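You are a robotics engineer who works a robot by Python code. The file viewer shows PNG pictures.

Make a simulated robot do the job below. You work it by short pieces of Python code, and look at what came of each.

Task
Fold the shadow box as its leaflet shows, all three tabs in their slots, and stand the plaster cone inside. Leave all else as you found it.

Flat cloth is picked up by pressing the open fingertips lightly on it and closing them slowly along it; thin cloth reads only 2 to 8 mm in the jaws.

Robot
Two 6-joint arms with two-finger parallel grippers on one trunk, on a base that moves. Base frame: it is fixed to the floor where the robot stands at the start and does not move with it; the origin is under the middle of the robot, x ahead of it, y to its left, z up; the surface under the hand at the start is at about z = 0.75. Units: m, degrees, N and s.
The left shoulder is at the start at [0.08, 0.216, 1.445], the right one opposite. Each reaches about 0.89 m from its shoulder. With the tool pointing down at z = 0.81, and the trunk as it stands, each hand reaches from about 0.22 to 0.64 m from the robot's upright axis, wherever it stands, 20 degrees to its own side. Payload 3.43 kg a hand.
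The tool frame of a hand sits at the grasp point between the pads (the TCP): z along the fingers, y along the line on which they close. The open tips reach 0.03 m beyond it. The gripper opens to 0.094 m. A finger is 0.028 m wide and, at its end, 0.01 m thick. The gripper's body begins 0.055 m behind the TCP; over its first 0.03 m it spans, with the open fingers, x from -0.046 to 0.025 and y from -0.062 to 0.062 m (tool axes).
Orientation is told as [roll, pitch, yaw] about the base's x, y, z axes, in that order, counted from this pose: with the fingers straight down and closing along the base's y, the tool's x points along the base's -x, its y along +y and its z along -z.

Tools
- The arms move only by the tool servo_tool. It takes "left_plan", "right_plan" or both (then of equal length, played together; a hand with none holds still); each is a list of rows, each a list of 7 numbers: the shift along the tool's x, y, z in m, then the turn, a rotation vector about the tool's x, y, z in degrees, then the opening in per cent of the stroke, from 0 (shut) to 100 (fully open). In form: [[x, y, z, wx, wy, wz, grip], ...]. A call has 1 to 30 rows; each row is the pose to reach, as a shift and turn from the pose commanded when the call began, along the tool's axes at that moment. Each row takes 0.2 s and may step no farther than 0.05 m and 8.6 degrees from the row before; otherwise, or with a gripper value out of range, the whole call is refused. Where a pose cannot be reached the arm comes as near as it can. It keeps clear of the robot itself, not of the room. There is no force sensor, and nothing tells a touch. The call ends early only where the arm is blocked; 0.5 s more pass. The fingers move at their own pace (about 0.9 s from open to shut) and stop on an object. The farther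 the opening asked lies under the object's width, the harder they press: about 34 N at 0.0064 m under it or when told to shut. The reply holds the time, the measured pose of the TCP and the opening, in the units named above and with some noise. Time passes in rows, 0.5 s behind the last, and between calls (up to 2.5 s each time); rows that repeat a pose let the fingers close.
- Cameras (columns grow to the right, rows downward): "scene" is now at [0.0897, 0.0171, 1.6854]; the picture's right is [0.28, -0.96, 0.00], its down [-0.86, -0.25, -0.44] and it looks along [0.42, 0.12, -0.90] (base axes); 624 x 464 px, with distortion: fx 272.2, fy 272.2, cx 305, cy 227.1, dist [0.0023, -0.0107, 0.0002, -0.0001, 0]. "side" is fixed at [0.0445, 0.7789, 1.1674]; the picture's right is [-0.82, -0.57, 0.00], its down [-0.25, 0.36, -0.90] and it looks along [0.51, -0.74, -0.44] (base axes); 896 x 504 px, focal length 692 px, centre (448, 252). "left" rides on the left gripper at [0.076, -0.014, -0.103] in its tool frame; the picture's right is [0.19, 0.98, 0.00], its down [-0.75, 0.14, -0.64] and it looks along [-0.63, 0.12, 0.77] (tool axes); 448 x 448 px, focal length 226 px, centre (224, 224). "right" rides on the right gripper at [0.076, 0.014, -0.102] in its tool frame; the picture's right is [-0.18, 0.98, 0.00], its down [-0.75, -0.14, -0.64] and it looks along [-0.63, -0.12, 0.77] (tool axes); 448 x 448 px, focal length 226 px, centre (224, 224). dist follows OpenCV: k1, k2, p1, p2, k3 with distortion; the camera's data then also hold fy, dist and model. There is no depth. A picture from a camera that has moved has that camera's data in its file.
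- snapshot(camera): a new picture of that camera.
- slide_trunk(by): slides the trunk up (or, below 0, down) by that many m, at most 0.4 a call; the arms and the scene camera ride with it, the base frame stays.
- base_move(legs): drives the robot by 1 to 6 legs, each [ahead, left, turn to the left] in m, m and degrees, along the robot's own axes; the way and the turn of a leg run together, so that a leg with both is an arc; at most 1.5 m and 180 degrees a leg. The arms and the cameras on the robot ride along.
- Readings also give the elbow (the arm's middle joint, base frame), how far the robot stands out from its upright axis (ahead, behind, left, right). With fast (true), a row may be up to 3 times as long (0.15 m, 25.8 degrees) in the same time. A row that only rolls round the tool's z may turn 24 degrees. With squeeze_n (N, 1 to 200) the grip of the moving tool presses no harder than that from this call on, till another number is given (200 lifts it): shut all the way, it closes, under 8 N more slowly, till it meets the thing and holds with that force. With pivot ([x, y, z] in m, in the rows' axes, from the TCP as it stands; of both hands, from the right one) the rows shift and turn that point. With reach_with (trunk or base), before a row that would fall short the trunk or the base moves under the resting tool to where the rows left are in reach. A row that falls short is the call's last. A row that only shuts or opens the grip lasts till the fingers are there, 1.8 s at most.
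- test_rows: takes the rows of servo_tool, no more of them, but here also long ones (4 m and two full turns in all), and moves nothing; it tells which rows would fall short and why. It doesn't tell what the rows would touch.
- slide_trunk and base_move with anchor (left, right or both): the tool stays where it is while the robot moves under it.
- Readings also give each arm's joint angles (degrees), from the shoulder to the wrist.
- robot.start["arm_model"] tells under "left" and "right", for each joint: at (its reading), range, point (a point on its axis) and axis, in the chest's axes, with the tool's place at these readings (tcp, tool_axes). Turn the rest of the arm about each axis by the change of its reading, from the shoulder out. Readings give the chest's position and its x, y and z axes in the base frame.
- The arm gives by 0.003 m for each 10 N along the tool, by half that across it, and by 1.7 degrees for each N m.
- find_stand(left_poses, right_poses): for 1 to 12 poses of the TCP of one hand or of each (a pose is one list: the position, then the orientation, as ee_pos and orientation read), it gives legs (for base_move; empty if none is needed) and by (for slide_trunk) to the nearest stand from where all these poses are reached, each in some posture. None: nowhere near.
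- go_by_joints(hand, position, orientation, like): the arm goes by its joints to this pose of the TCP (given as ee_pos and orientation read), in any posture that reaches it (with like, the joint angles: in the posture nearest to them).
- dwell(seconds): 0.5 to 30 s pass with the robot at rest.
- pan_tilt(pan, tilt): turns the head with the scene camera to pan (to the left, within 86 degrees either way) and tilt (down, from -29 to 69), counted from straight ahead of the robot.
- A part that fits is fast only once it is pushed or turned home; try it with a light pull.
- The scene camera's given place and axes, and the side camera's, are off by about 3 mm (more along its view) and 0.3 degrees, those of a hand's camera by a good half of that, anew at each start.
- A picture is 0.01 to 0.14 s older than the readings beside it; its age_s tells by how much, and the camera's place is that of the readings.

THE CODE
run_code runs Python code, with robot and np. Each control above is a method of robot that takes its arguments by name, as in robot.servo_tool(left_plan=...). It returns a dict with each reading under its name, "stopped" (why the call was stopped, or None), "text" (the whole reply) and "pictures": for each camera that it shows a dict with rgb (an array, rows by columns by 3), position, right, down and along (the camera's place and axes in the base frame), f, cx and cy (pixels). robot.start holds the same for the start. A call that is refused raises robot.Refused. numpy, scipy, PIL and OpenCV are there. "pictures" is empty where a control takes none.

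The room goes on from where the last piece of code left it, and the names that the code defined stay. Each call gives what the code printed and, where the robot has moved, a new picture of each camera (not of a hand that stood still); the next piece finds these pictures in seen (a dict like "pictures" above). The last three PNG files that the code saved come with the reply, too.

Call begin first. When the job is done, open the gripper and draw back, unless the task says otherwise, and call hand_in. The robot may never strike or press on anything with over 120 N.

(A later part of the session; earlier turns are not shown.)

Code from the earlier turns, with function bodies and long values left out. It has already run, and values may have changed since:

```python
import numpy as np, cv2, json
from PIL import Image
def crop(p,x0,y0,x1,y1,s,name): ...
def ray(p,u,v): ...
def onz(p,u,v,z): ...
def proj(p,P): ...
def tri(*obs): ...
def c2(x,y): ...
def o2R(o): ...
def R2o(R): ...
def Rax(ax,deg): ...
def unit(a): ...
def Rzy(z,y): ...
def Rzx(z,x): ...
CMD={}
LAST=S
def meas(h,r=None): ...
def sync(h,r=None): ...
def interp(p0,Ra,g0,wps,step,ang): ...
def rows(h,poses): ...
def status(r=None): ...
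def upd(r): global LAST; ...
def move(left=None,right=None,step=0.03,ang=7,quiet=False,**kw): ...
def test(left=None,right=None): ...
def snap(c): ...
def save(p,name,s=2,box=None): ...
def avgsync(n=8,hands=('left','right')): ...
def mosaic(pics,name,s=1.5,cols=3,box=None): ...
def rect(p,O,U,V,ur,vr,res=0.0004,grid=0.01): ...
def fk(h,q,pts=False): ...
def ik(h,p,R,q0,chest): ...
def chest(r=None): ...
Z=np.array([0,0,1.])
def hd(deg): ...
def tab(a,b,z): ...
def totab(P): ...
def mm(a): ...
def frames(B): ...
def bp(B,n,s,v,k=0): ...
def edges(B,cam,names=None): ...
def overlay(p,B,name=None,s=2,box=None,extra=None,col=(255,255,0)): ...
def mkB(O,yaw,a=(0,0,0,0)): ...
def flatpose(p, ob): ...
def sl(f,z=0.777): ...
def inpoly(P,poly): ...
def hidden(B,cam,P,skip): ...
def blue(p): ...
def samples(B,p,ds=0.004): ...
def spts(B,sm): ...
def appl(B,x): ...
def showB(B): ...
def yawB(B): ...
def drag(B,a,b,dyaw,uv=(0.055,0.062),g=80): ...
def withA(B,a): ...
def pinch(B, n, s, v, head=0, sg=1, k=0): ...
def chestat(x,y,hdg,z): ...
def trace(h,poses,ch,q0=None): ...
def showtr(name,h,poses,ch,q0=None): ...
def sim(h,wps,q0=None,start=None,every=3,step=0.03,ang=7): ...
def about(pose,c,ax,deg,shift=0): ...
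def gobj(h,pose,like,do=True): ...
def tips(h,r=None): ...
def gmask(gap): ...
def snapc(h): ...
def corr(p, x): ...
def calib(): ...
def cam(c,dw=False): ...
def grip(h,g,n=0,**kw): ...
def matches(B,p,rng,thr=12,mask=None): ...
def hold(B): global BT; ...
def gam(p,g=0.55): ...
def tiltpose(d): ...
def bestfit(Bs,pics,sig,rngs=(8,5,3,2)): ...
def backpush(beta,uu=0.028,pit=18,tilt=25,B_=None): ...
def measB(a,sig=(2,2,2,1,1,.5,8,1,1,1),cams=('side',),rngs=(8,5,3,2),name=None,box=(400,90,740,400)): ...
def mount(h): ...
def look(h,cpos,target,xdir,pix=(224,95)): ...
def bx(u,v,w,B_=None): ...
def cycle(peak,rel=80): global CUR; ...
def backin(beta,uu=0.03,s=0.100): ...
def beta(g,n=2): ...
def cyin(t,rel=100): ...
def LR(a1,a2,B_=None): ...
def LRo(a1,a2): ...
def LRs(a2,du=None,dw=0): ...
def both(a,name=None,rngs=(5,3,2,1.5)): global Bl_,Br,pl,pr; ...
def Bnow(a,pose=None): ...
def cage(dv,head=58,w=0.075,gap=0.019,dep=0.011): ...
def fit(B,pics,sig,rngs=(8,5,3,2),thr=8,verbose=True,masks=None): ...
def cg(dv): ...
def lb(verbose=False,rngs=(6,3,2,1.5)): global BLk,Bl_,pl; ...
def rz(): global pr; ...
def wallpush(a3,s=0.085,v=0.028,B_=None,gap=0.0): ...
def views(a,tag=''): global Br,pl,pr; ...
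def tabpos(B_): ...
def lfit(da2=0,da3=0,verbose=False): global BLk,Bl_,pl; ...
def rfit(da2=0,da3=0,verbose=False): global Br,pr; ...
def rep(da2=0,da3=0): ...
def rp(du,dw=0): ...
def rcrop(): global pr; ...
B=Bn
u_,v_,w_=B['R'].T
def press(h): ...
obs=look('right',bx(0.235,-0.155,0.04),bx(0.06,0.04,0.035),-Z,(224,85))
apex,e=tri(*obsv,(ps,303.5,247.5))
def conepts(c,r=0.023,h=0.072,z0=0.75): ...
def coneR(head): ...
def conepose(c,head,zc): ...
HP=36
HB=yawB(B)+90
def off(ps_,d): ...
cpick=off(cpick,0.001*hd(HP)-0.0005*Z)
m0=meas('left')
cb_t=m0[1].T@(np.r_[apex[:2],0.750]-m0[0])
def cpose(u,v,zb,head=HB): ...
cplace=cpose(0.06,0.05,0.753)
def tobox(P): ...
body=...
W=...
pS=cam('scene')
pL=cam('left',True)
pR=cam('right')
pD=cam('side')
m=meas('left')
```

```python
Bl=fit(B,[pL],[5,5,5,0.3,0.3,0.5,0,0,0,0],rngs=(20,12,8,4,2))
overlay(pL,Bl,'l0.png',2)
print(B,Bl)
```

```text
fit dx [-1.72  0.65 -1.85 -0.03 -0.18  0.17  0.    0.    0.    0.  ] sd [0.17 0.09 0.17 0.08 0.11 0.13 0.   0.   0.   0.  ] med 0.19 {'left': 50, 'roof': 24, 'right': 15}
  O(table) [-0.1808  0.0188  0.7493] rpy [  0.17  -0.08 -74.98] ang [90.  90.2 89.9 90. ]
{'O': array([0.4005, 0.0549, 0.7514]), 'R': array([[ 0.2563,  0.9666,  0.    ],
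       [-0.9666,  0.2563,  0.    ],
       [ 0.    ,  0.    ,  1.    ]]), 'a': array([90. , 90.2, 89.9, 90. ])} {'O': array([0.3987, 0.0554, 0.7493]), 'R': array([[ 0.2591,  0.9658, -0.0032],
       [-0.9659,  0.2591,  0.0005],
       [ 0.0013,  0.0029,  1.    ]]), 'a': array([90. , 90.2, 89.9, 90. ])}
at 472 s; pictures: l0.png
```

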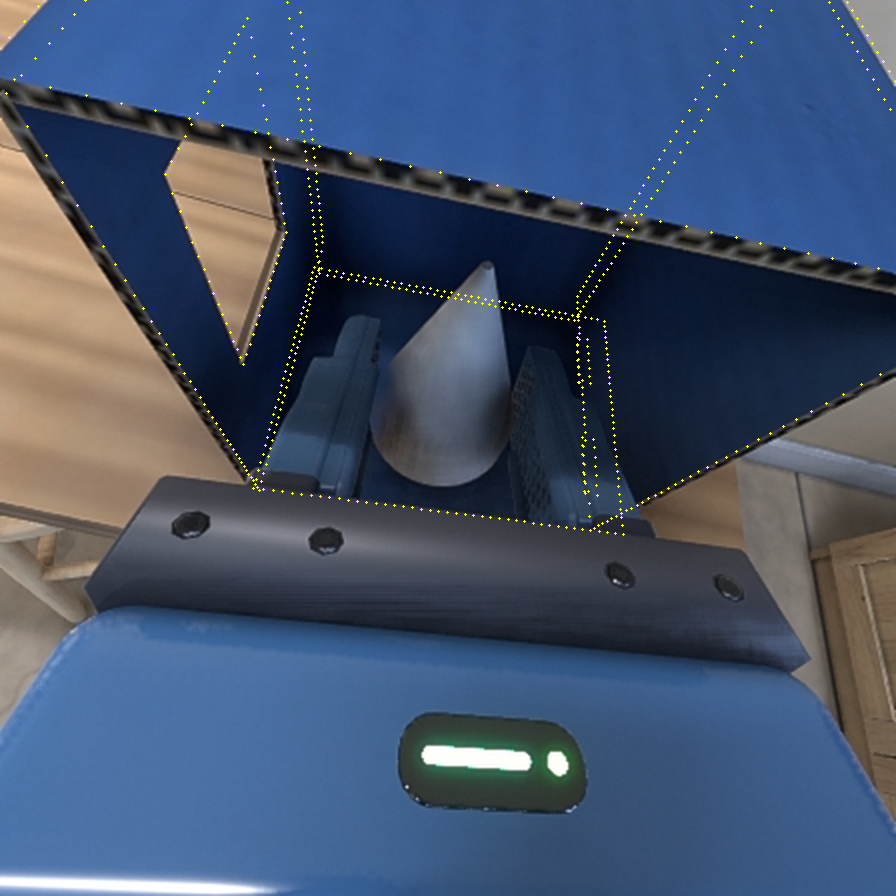

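```python
move(left=[cpose(0.059,0.043,0.762)],step=0.005,quiet=True)
pics=[]
for zb in (0.757,0.755,0.7535,0.752):
    move(left=[cpose(0.059,0.043,zb)],step=0.003,quiet=True)
    p=cam('left',True); m=meas('left'); c=m[0]+m[1]@cb_t
    Bl=fit(Bl,[p],[3,3,3,0.2,0.2,0.3,0,0,0,0],rngs=(12,8,4,2),verbose=False)
    print(zb,'cone base z',c[2].round(4),'in box(cam)',(Bl['R'].T@(c-Bl['O'])).round(4),'ori',R2o(m[1]).round(1),'gap',LAST['left_finger_gap'],'boxO',Bl['O'].round(4))
    pics.append(p)
pL=pics[-1]; pR=cam('right'); pD=cam('side')
overlay(pL,Bl,'l.png',2); overlay(pR,None,'r.png',4,(220,0,448,200)); overlay(pD,None,'d.png',4,(450,120,700,290))
```

```text
0.757 cone base z 0.7572 in box(cam) [0.0602 0.0478 0.0092] ori [   0.1   64.8 -165. ] gap 0.0463 boxO [0.3979 0.0555 0.7478]
0.755 cone base z 0.7552 in box(cam) [0.0595 0.0452 0.0058] ori [   0.1   64.8 -165. ] gap 0.0463 boxO [0.3981 0.0565 0.7494]
0.7535 cone base z 0.7547 in box(cam) [0.0628 0.0447 0.0061] ori [   0.1   64.8 -165. ] gap 0.0463 boxO [0.3977 0.058  0.7485]
0.752 cone base z 0.7542 in box(cam) [0.0619 0.0436 0.0047] ori [   0.    65.  -165.3] gap 0.0463 boxO [0.3988 0.0573 0.7493]
at 478 s; pictures: scene, left, side, l.png, r.png, d.png
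```

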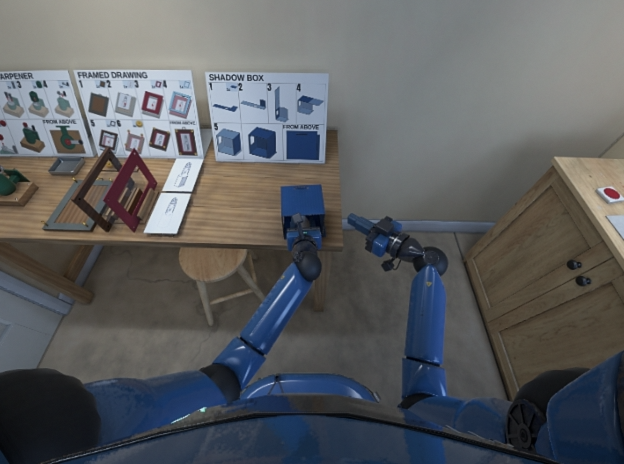

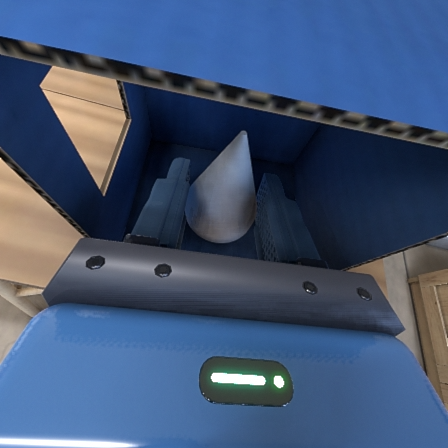

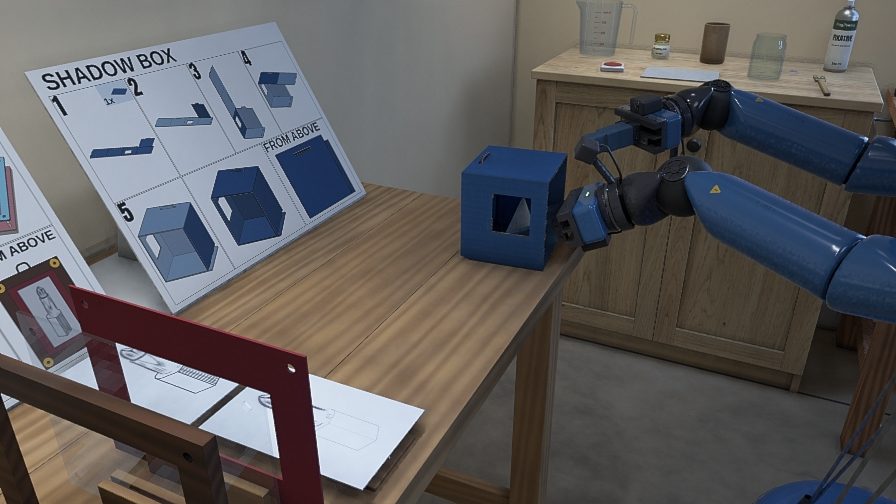

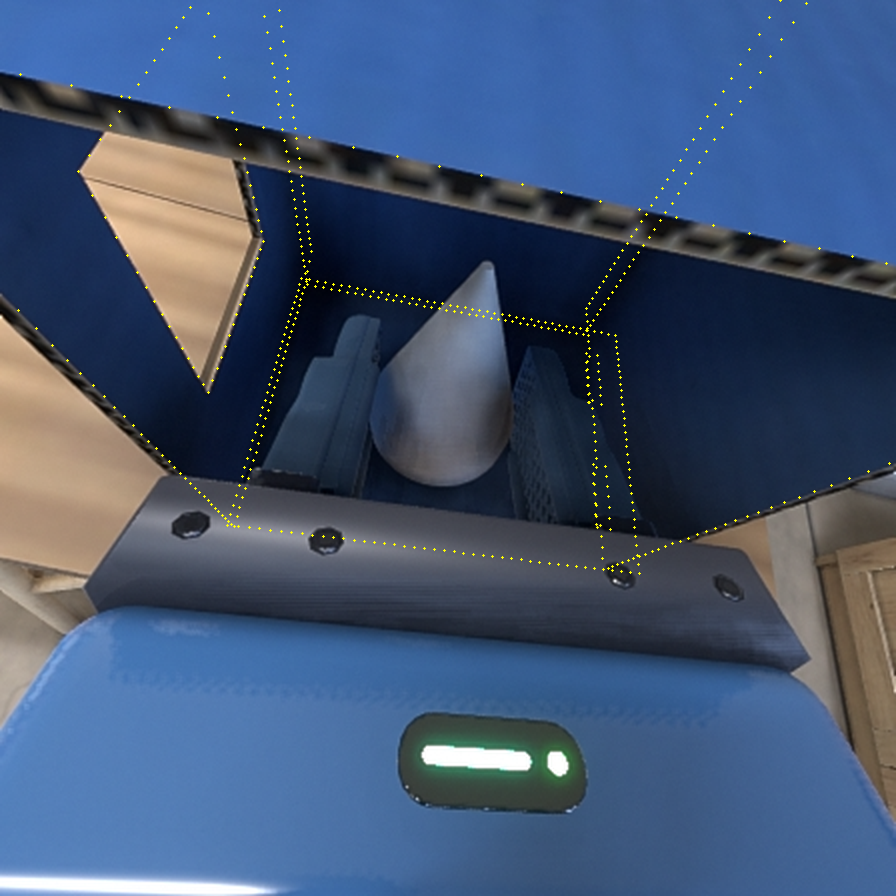

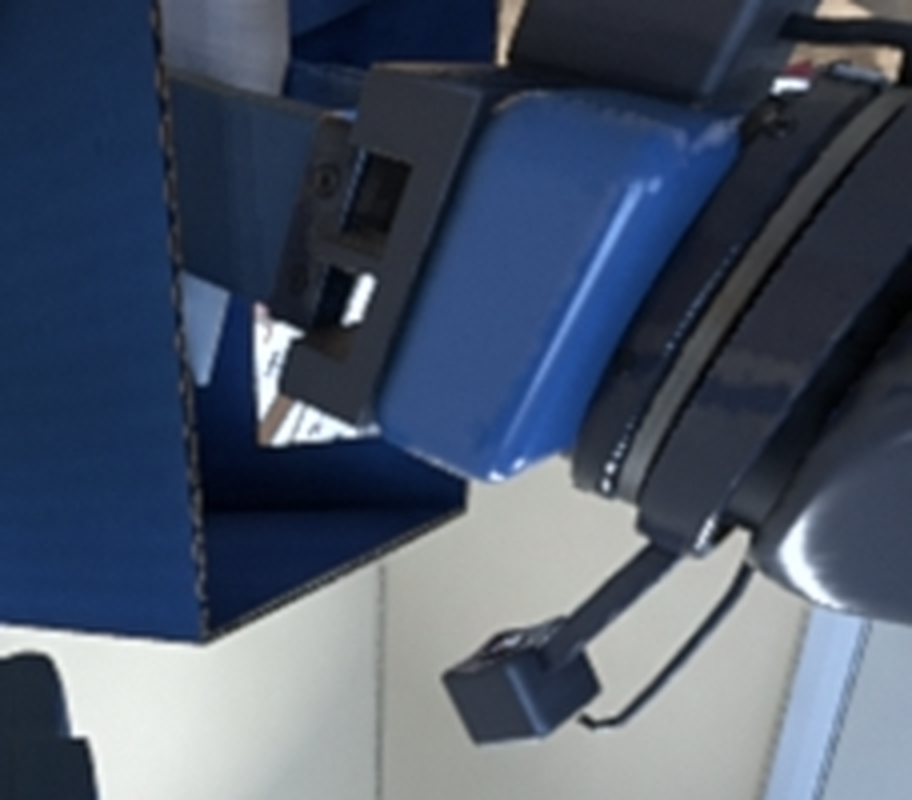

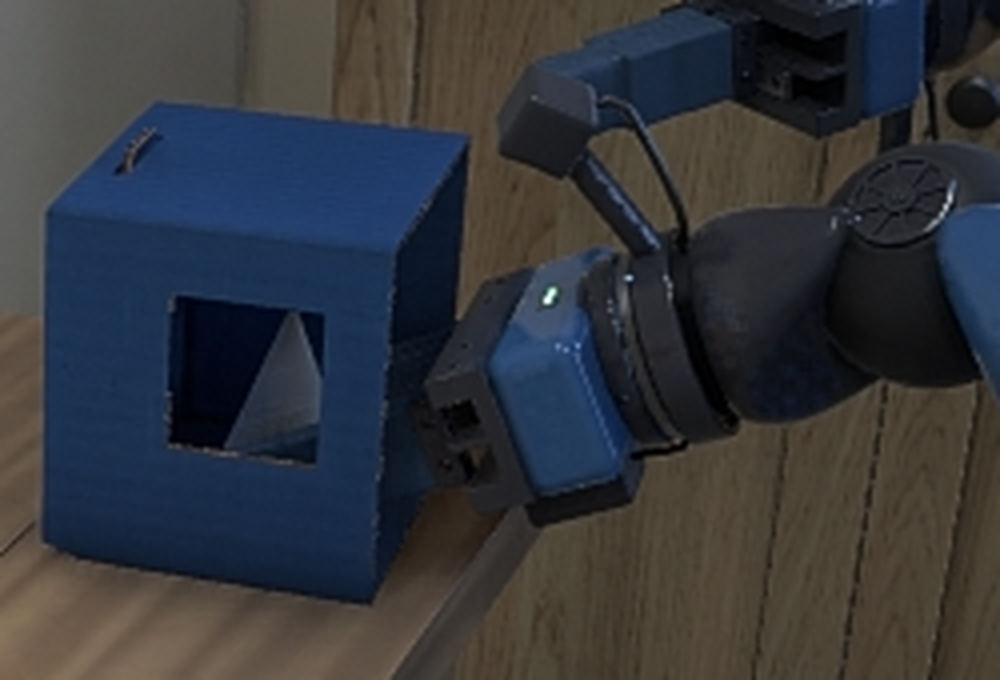

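```python
for zb in (0.7508,):
    move(left=[cpose(0.059,0.043,zb)],step=0.003,quiet=True)
    p=cam('left',True); m=meas('left'); c=m[0]+m[1]@cb_t
    Bl=fit(Bl,[p],[3,3,3,0.2,0.2,0.3,0,0,0,0],rngs=(12,8,4,2),verbose=False)
    print(zb,'cone base z',c[2].round(4),'in box(cam)',(Bl['R'].T@(c-Bl['O'])).round(4),'ori',R2o(m[1]).round(1),'gap',LAST['left_finger_gap'],'boxO',Bl['O'].round(4))
    pics.append(p)
status()
ims=[np.array(Image.fromarray((255*(q['rgb']/255.)**0.6).astype(np.uint8)).crop((120,90,340,270)).resize((660,540),Image.LANCZOS)) for q in (pics[0],pics[1],pics[3],pics[4])]
Image.fromarray(np.vstack([np.hstack(ims[:2]),np.hstack(ims[2:])])).save('m.png')
```

```text
0.7508 cone base z 0.7542 in box(cam) [0.0619 0.0437 0.0047] ori [  -0.1   65.  -165.4] gap 0.0463 boxO [0.3987 0.0573 0.7493]
left [0.4443 0.0048 0.7813] [  -0.1   65.  -165.4] gap 0.0463 err mm [-0.7 -0.5  3.4] deg 0.2 q [-33.7, 6.0, 0.0, 90.3, -47.6, -47.9, -126.0]
right [ 0.4202 -0.1551  0.8675] [  1.9 -81.   56.4] gap 0.0002 err mm [-0.3 -0.8 -1.4] deg 0.3 q [13.6, -3.7, 0.0, 107.4, -107.2, 64.5, 110.4]
at 479 s; pictures: scene, side, m.png
```

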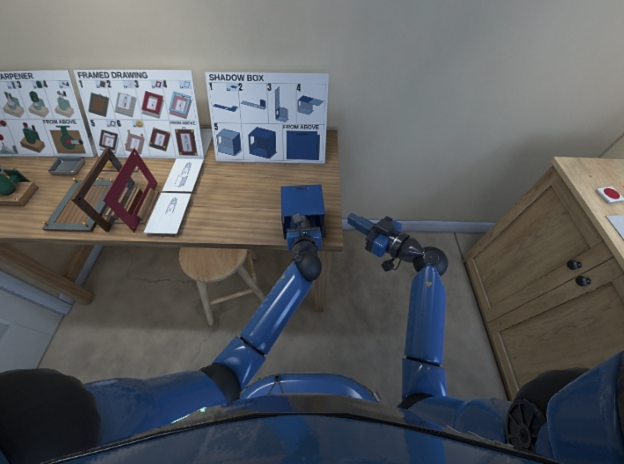

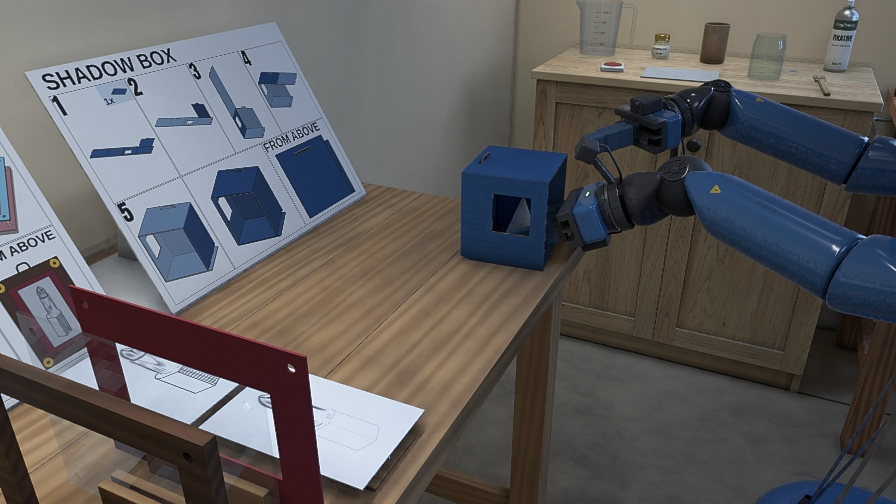

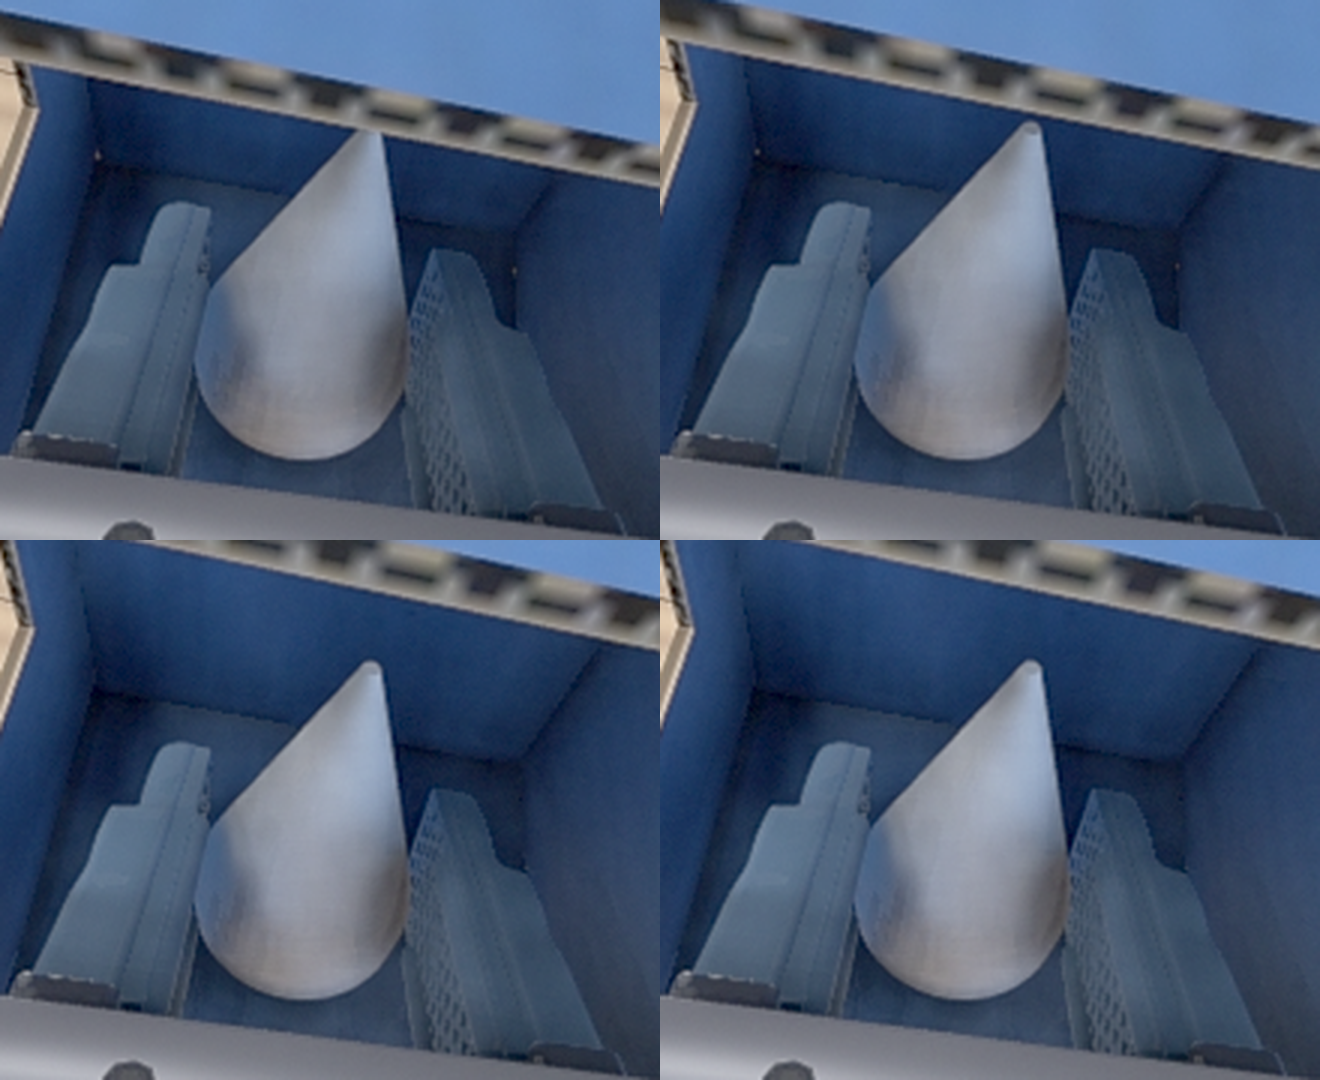

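```python
move(left=[cpose(0.059,0.043,0.7535)],step=0.003,quiet=True)
move(left=[(None,None,56),(None,None,61),(None,None,61)])
pL=cam('left',True); pD=cam('side')
Image.fromarray((255*(pL['rgb']/255.)**0.6).astype(np.uint8)).crop((80,70,380,290)).resize((900,660),Image.LANCZOS).save('l.png')
overlay(pD,None,'d.png',4,(450,120,700,290))
```

```text
left [0.4446 0.0049 0.782 ] [   0.1   64.8 -165.2] gap 0.0574 err mm [-0.4 -0.4  1.4] deg 0.2 q [-33.6, 6.1, 0.0, 90.5, -47.1, -48.2, -126.3]
right [ 0.4205 -0.1551  0.8674] [  2.1 -80.9  56.3] gap 0.0002 err mm [-0.  -0.8 -1.5] deg 0.2 q [13.6, -3.7, 0.0, 107.4, -107.2, 64.5, 110.4]
at 481 s; pictures: scene, left, side, l.png, d.png
```

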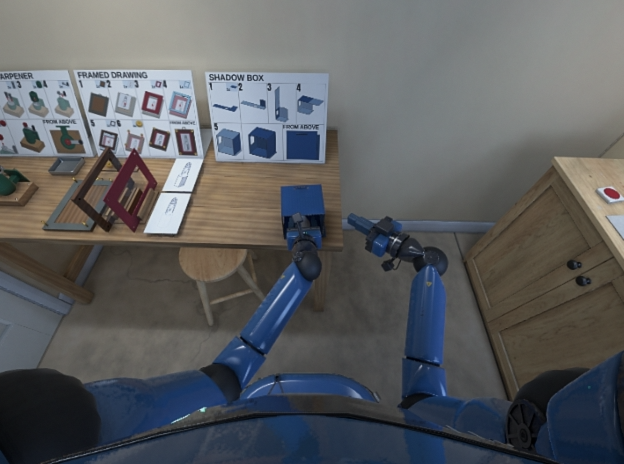

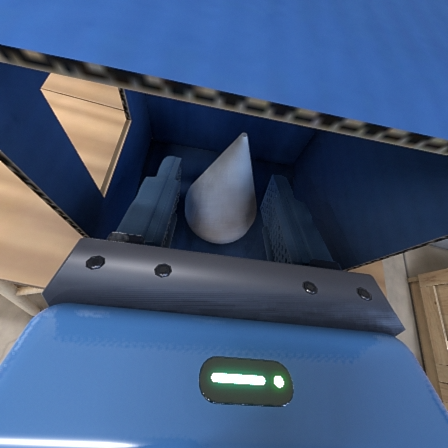

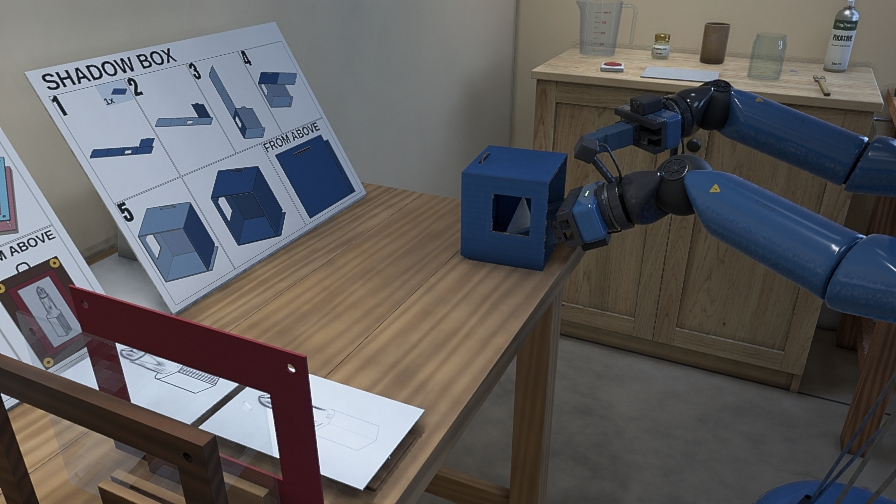

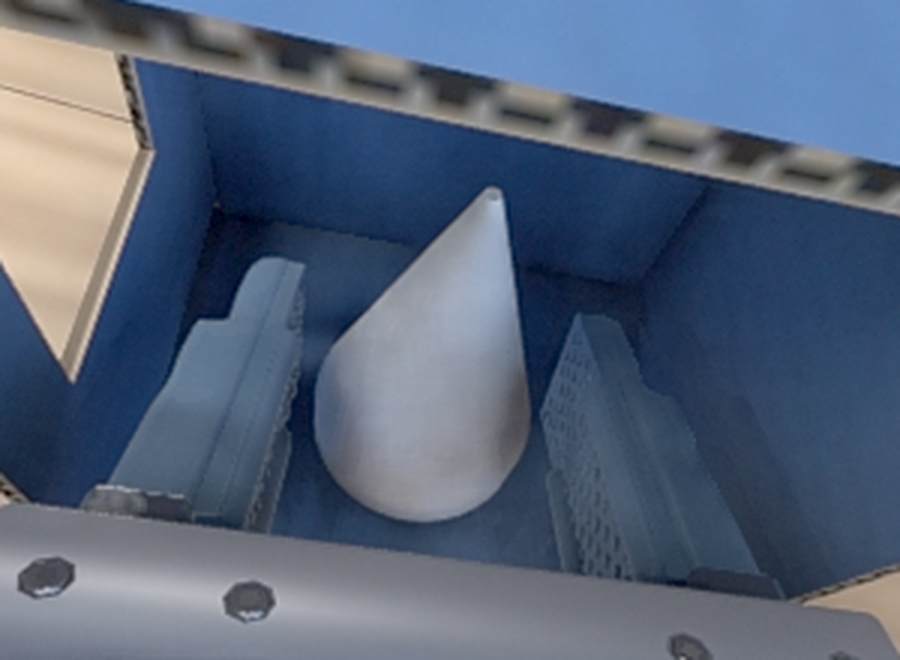

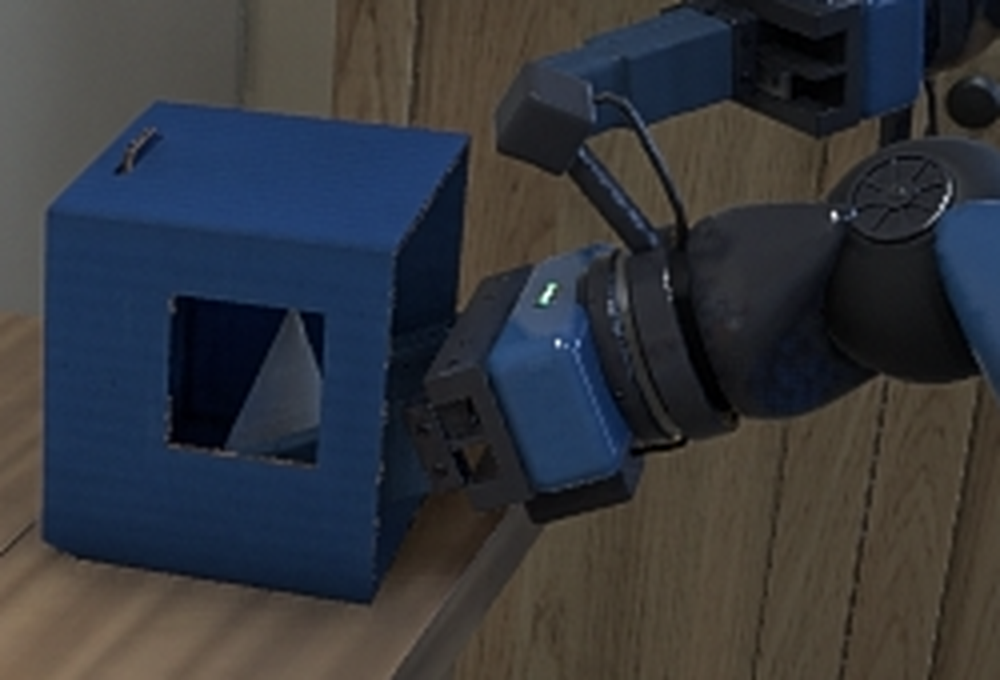

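```python
move(left=[cpose(0.059,0.035,0.759),cpose(0.059,0.0,0.768)],step=0.006,quiet=True)
move(left=[cpose(0.059,-0.06,0.775)],step=0.015)
pL=cam('left',True); pD=cam('side'); pR=cam('right')
Image.fromarray((255*(pL['rgb']/255.)**0.7).astype(np.uint8)).crop((100,0,400,230)).resize((900,690),Image.LANCZOS).save('l.png')
overlay(pD,None,'d.png',4,(450,120,700,290)); overlay(pR,None,'r.png',4,(140,0,380,200))
```

```text
left [ 0.346  -0.0215  0.8027] [   0.2   64.8 -165.2] gap 0.0574 err mm [ 0.6 -0.5  0.6] deg 0.3 q [-44.8, -5.6, 0.0, 107.5, -51.4, -59.9, -122.2]
right [ 0.4204 -0.1551  0.8675] [  2.1 -80.9  56.3] gap 0.0002 err mm [-0.1 -0.8 -1.4] deg 0.2 q [13.6, -3.7, 0.0, 107.4, -107.2, 64.5, 110.4]
at 485 s; pictures: scene, left, side, l.png, d.png, r.png
```

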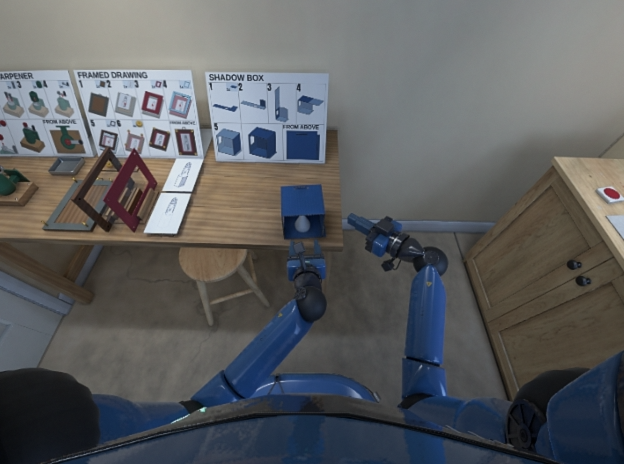

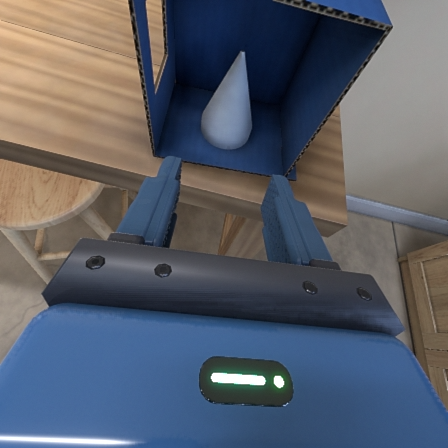

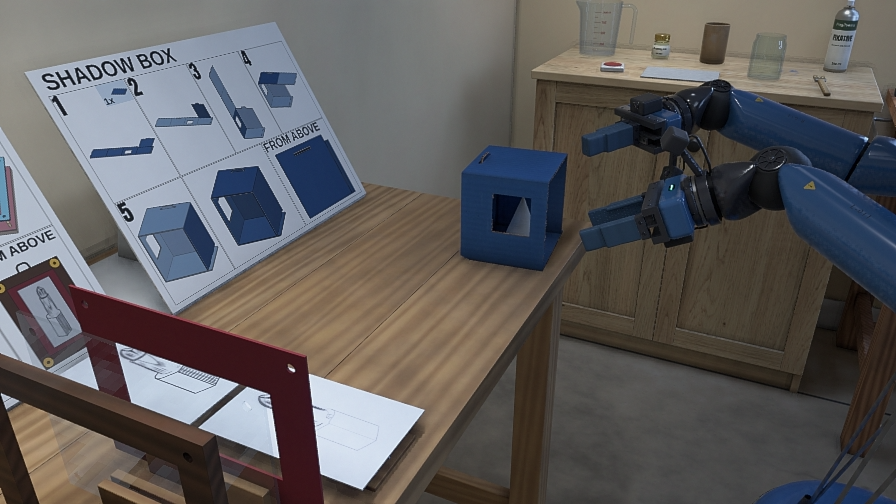

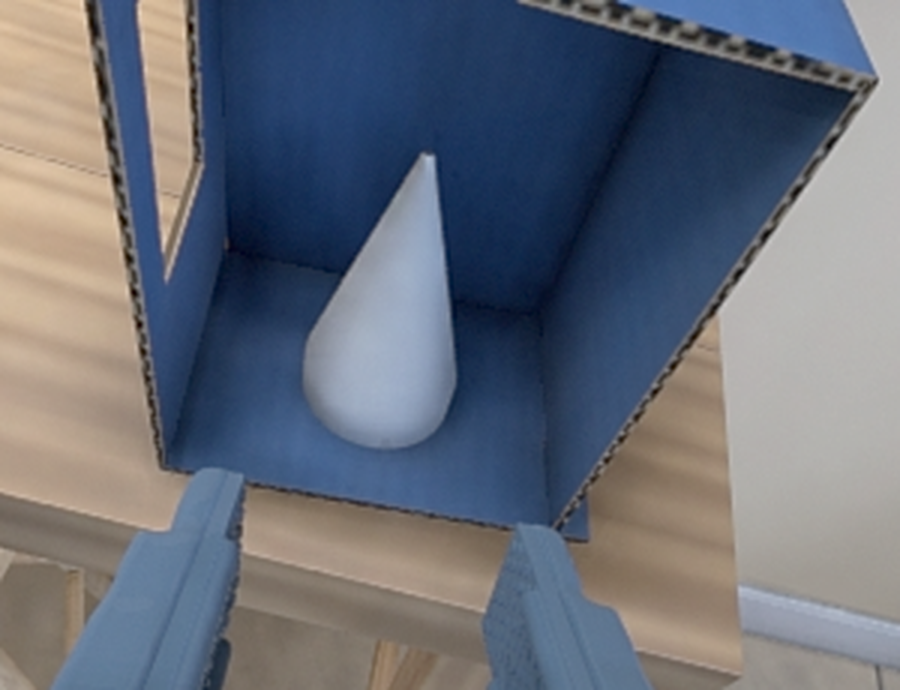

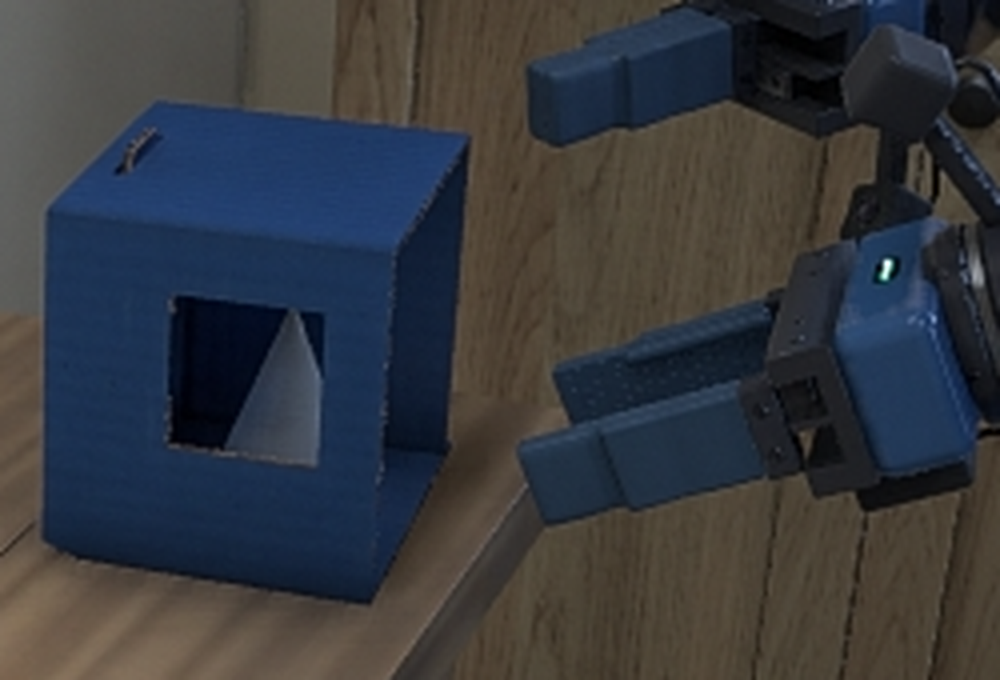

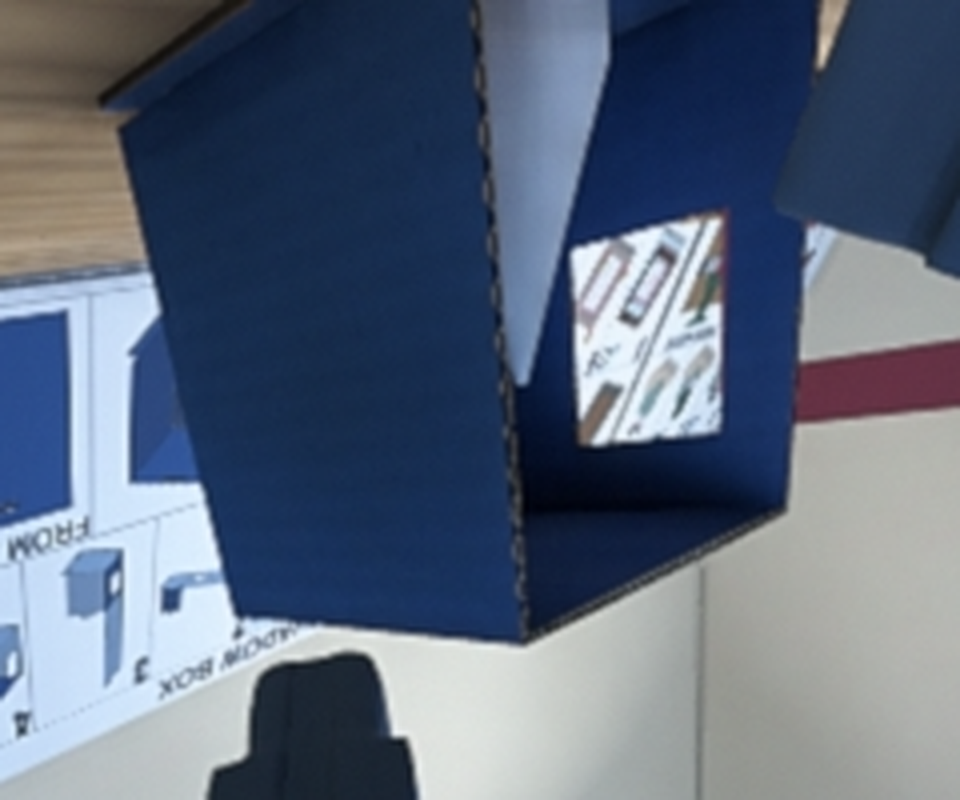

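```python
Lw=[(tab(-0.16,-0.09,0.85),coneR(18),100),(tab(-0.27,-0.08,0.93),coneR(25),100)]
pr,Rr=CMD['right']
Rw=[(pr-0.04*Rr[:,2]+0.02*Z,Rr,0),(pr-0.07*Rr[:,2]+0.06*Z,Rr,100)]
sim('left',[w[:2] for w in Lw]); sim('right',[w[:2] for w in Rw])
t=test(left=Lw); t2=test(right=Rw)
if 'every row' in t['text'] and 'every row' in t2['text']:
    move(left=Lw,right=Rw,step=0.025,squeeze_n=200)
    upd(robot.dwell(seconds=5))
pD=cam('side'); pS=cam('scene'); pR=cam('right'); pL=cam('left')
s0=robot.start['pictures']['side']['rgb']
Image.fromarray(np.vstack([s0,pD['rgb']])).save('cmp.png')
save(pS,'s.png',5,(230,150,390,270))
overlay(pR,None,'r.png',2)
Bf=fit(B,[pD,pS],[4,4,2,0.5,0.5,2,2,2,2,2])
```

```text
left err 0.0 max step 5.2 [[-45, -11, 118, -51, -65, -125], [-39, -15, 131, -47, -69, -134], [-27, -15, 140, -38, -71, -146]]
right err 0.0 max step 4.1 [[16, -5, 112, -108, 68, 113], [25, -5, 123, -107, 79, 121]]
every row is in reach
every row is in reach
left [0.2842 0.1239 0.9313] [   0.4   64.9 -155. ] gap 0.094 err mm [-2.3 -3.2  1.3] deg 0.4 q [-26.9, -14.8, 0.0, 140.0, -38.1, -71.3, -146.0]
right [ 0.3848 -0.2151  0.9393] [  2.3 -80.5  55.8] gap 0.0941 err mm [ 0.6 -2.  -0.9] deg 0.3 q [25.2, -5.4, 0.0, 122.5, -106.7, 78.7, 120.6]
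fit dx [-0.96  2.04 -0.55 -0.23 -0.09  0.48 -8.21 -0.08 -0.34 -2.17] sd [0.18 0.28 0.3  0.27 0.09 0.11 0.17 0.32 0.15 0.74] med 0.41 {'floor': 132, 'back': 39, 'left': 165, 'roof': 199, 'right': 114}
  O(table) [-0.1817  0.0194  0.7506] rpy [  0.02  -0.25 -74.67] ang [81.79 90.12 89.56 87.83]
at 493 s; pictures: scene, right, left, side, cmp.png, s.png, r.png
```

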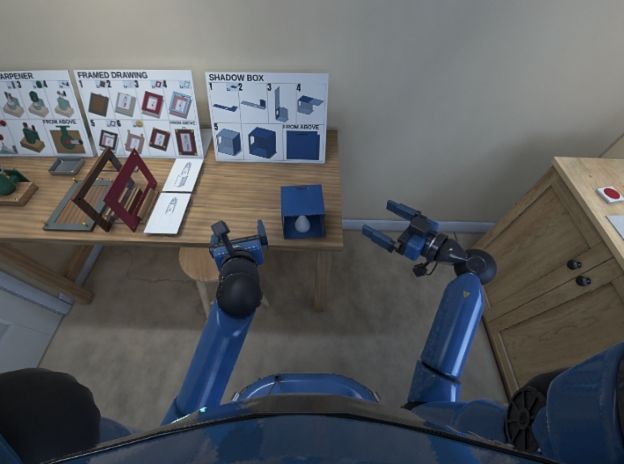

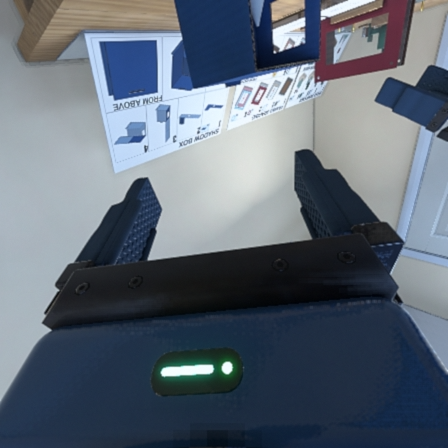

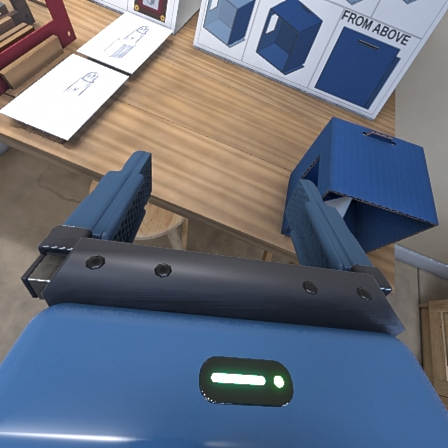

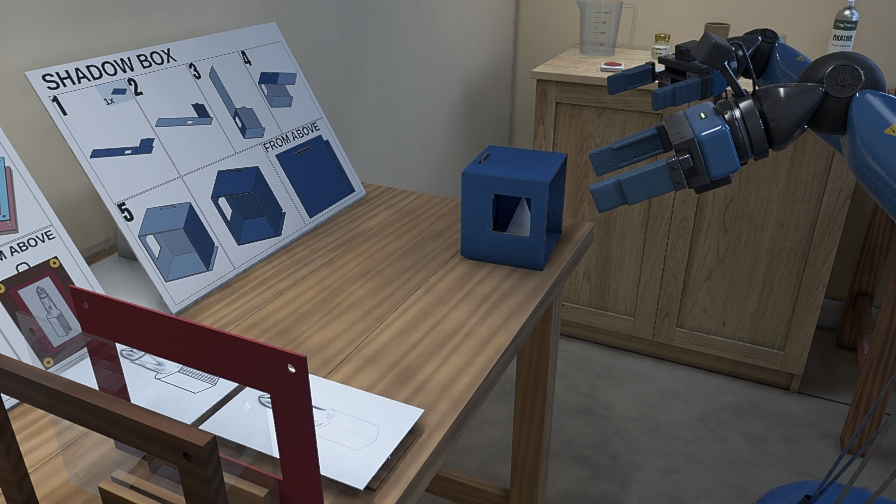

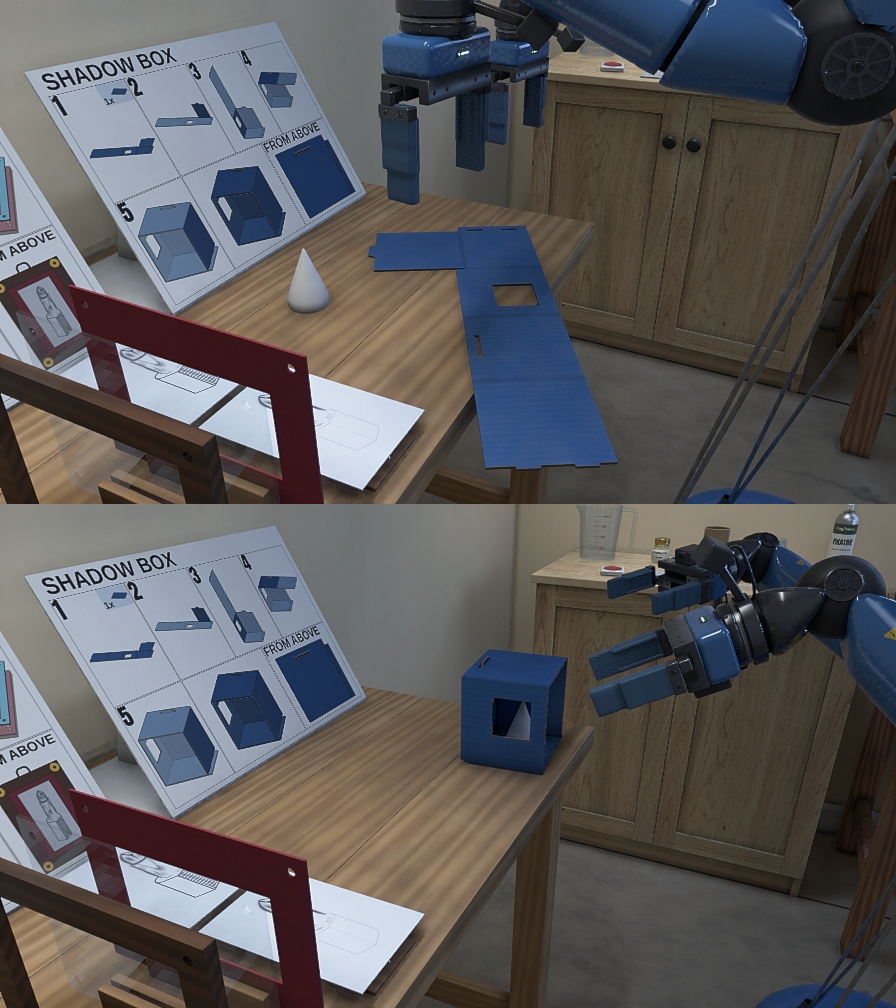

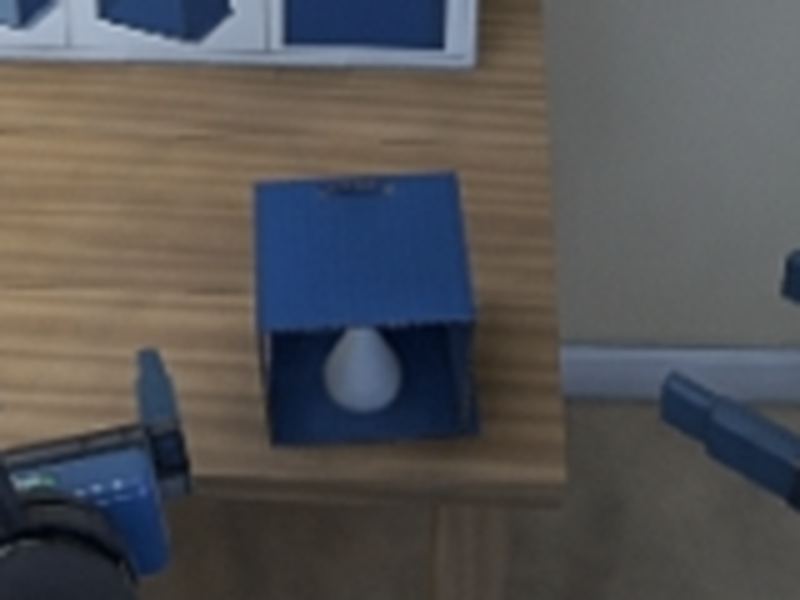

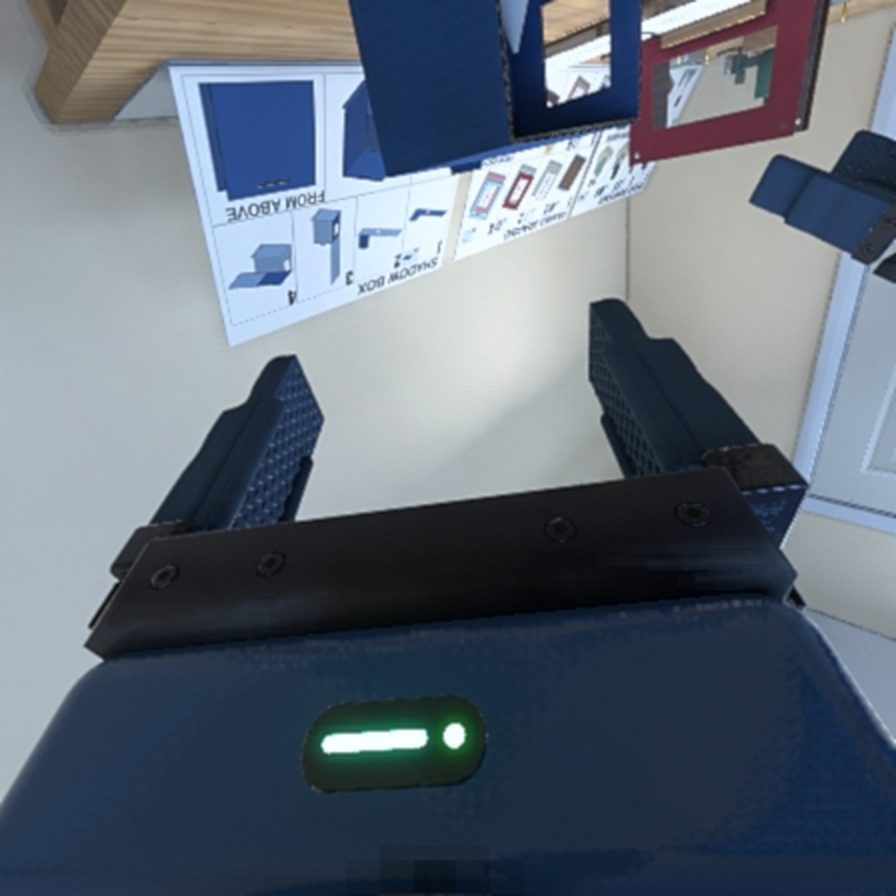

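```python
a=overlay(pL,None,None,5,(270,100,448,270)); b=overlay(pL,B,None,5,(270,100,448,270))
Image.fromarray(np.hstack([a,b])).save('l.png')
a=overlay(pD,None,None,6,(450,135,580,280)); b=overlay(pD,B,None,6,(450,135,580,280))
Image.fromarray(np.hstack([a,b])).save('d.png')
```

```text
at 493 s; pictures: l.png, d.png
```

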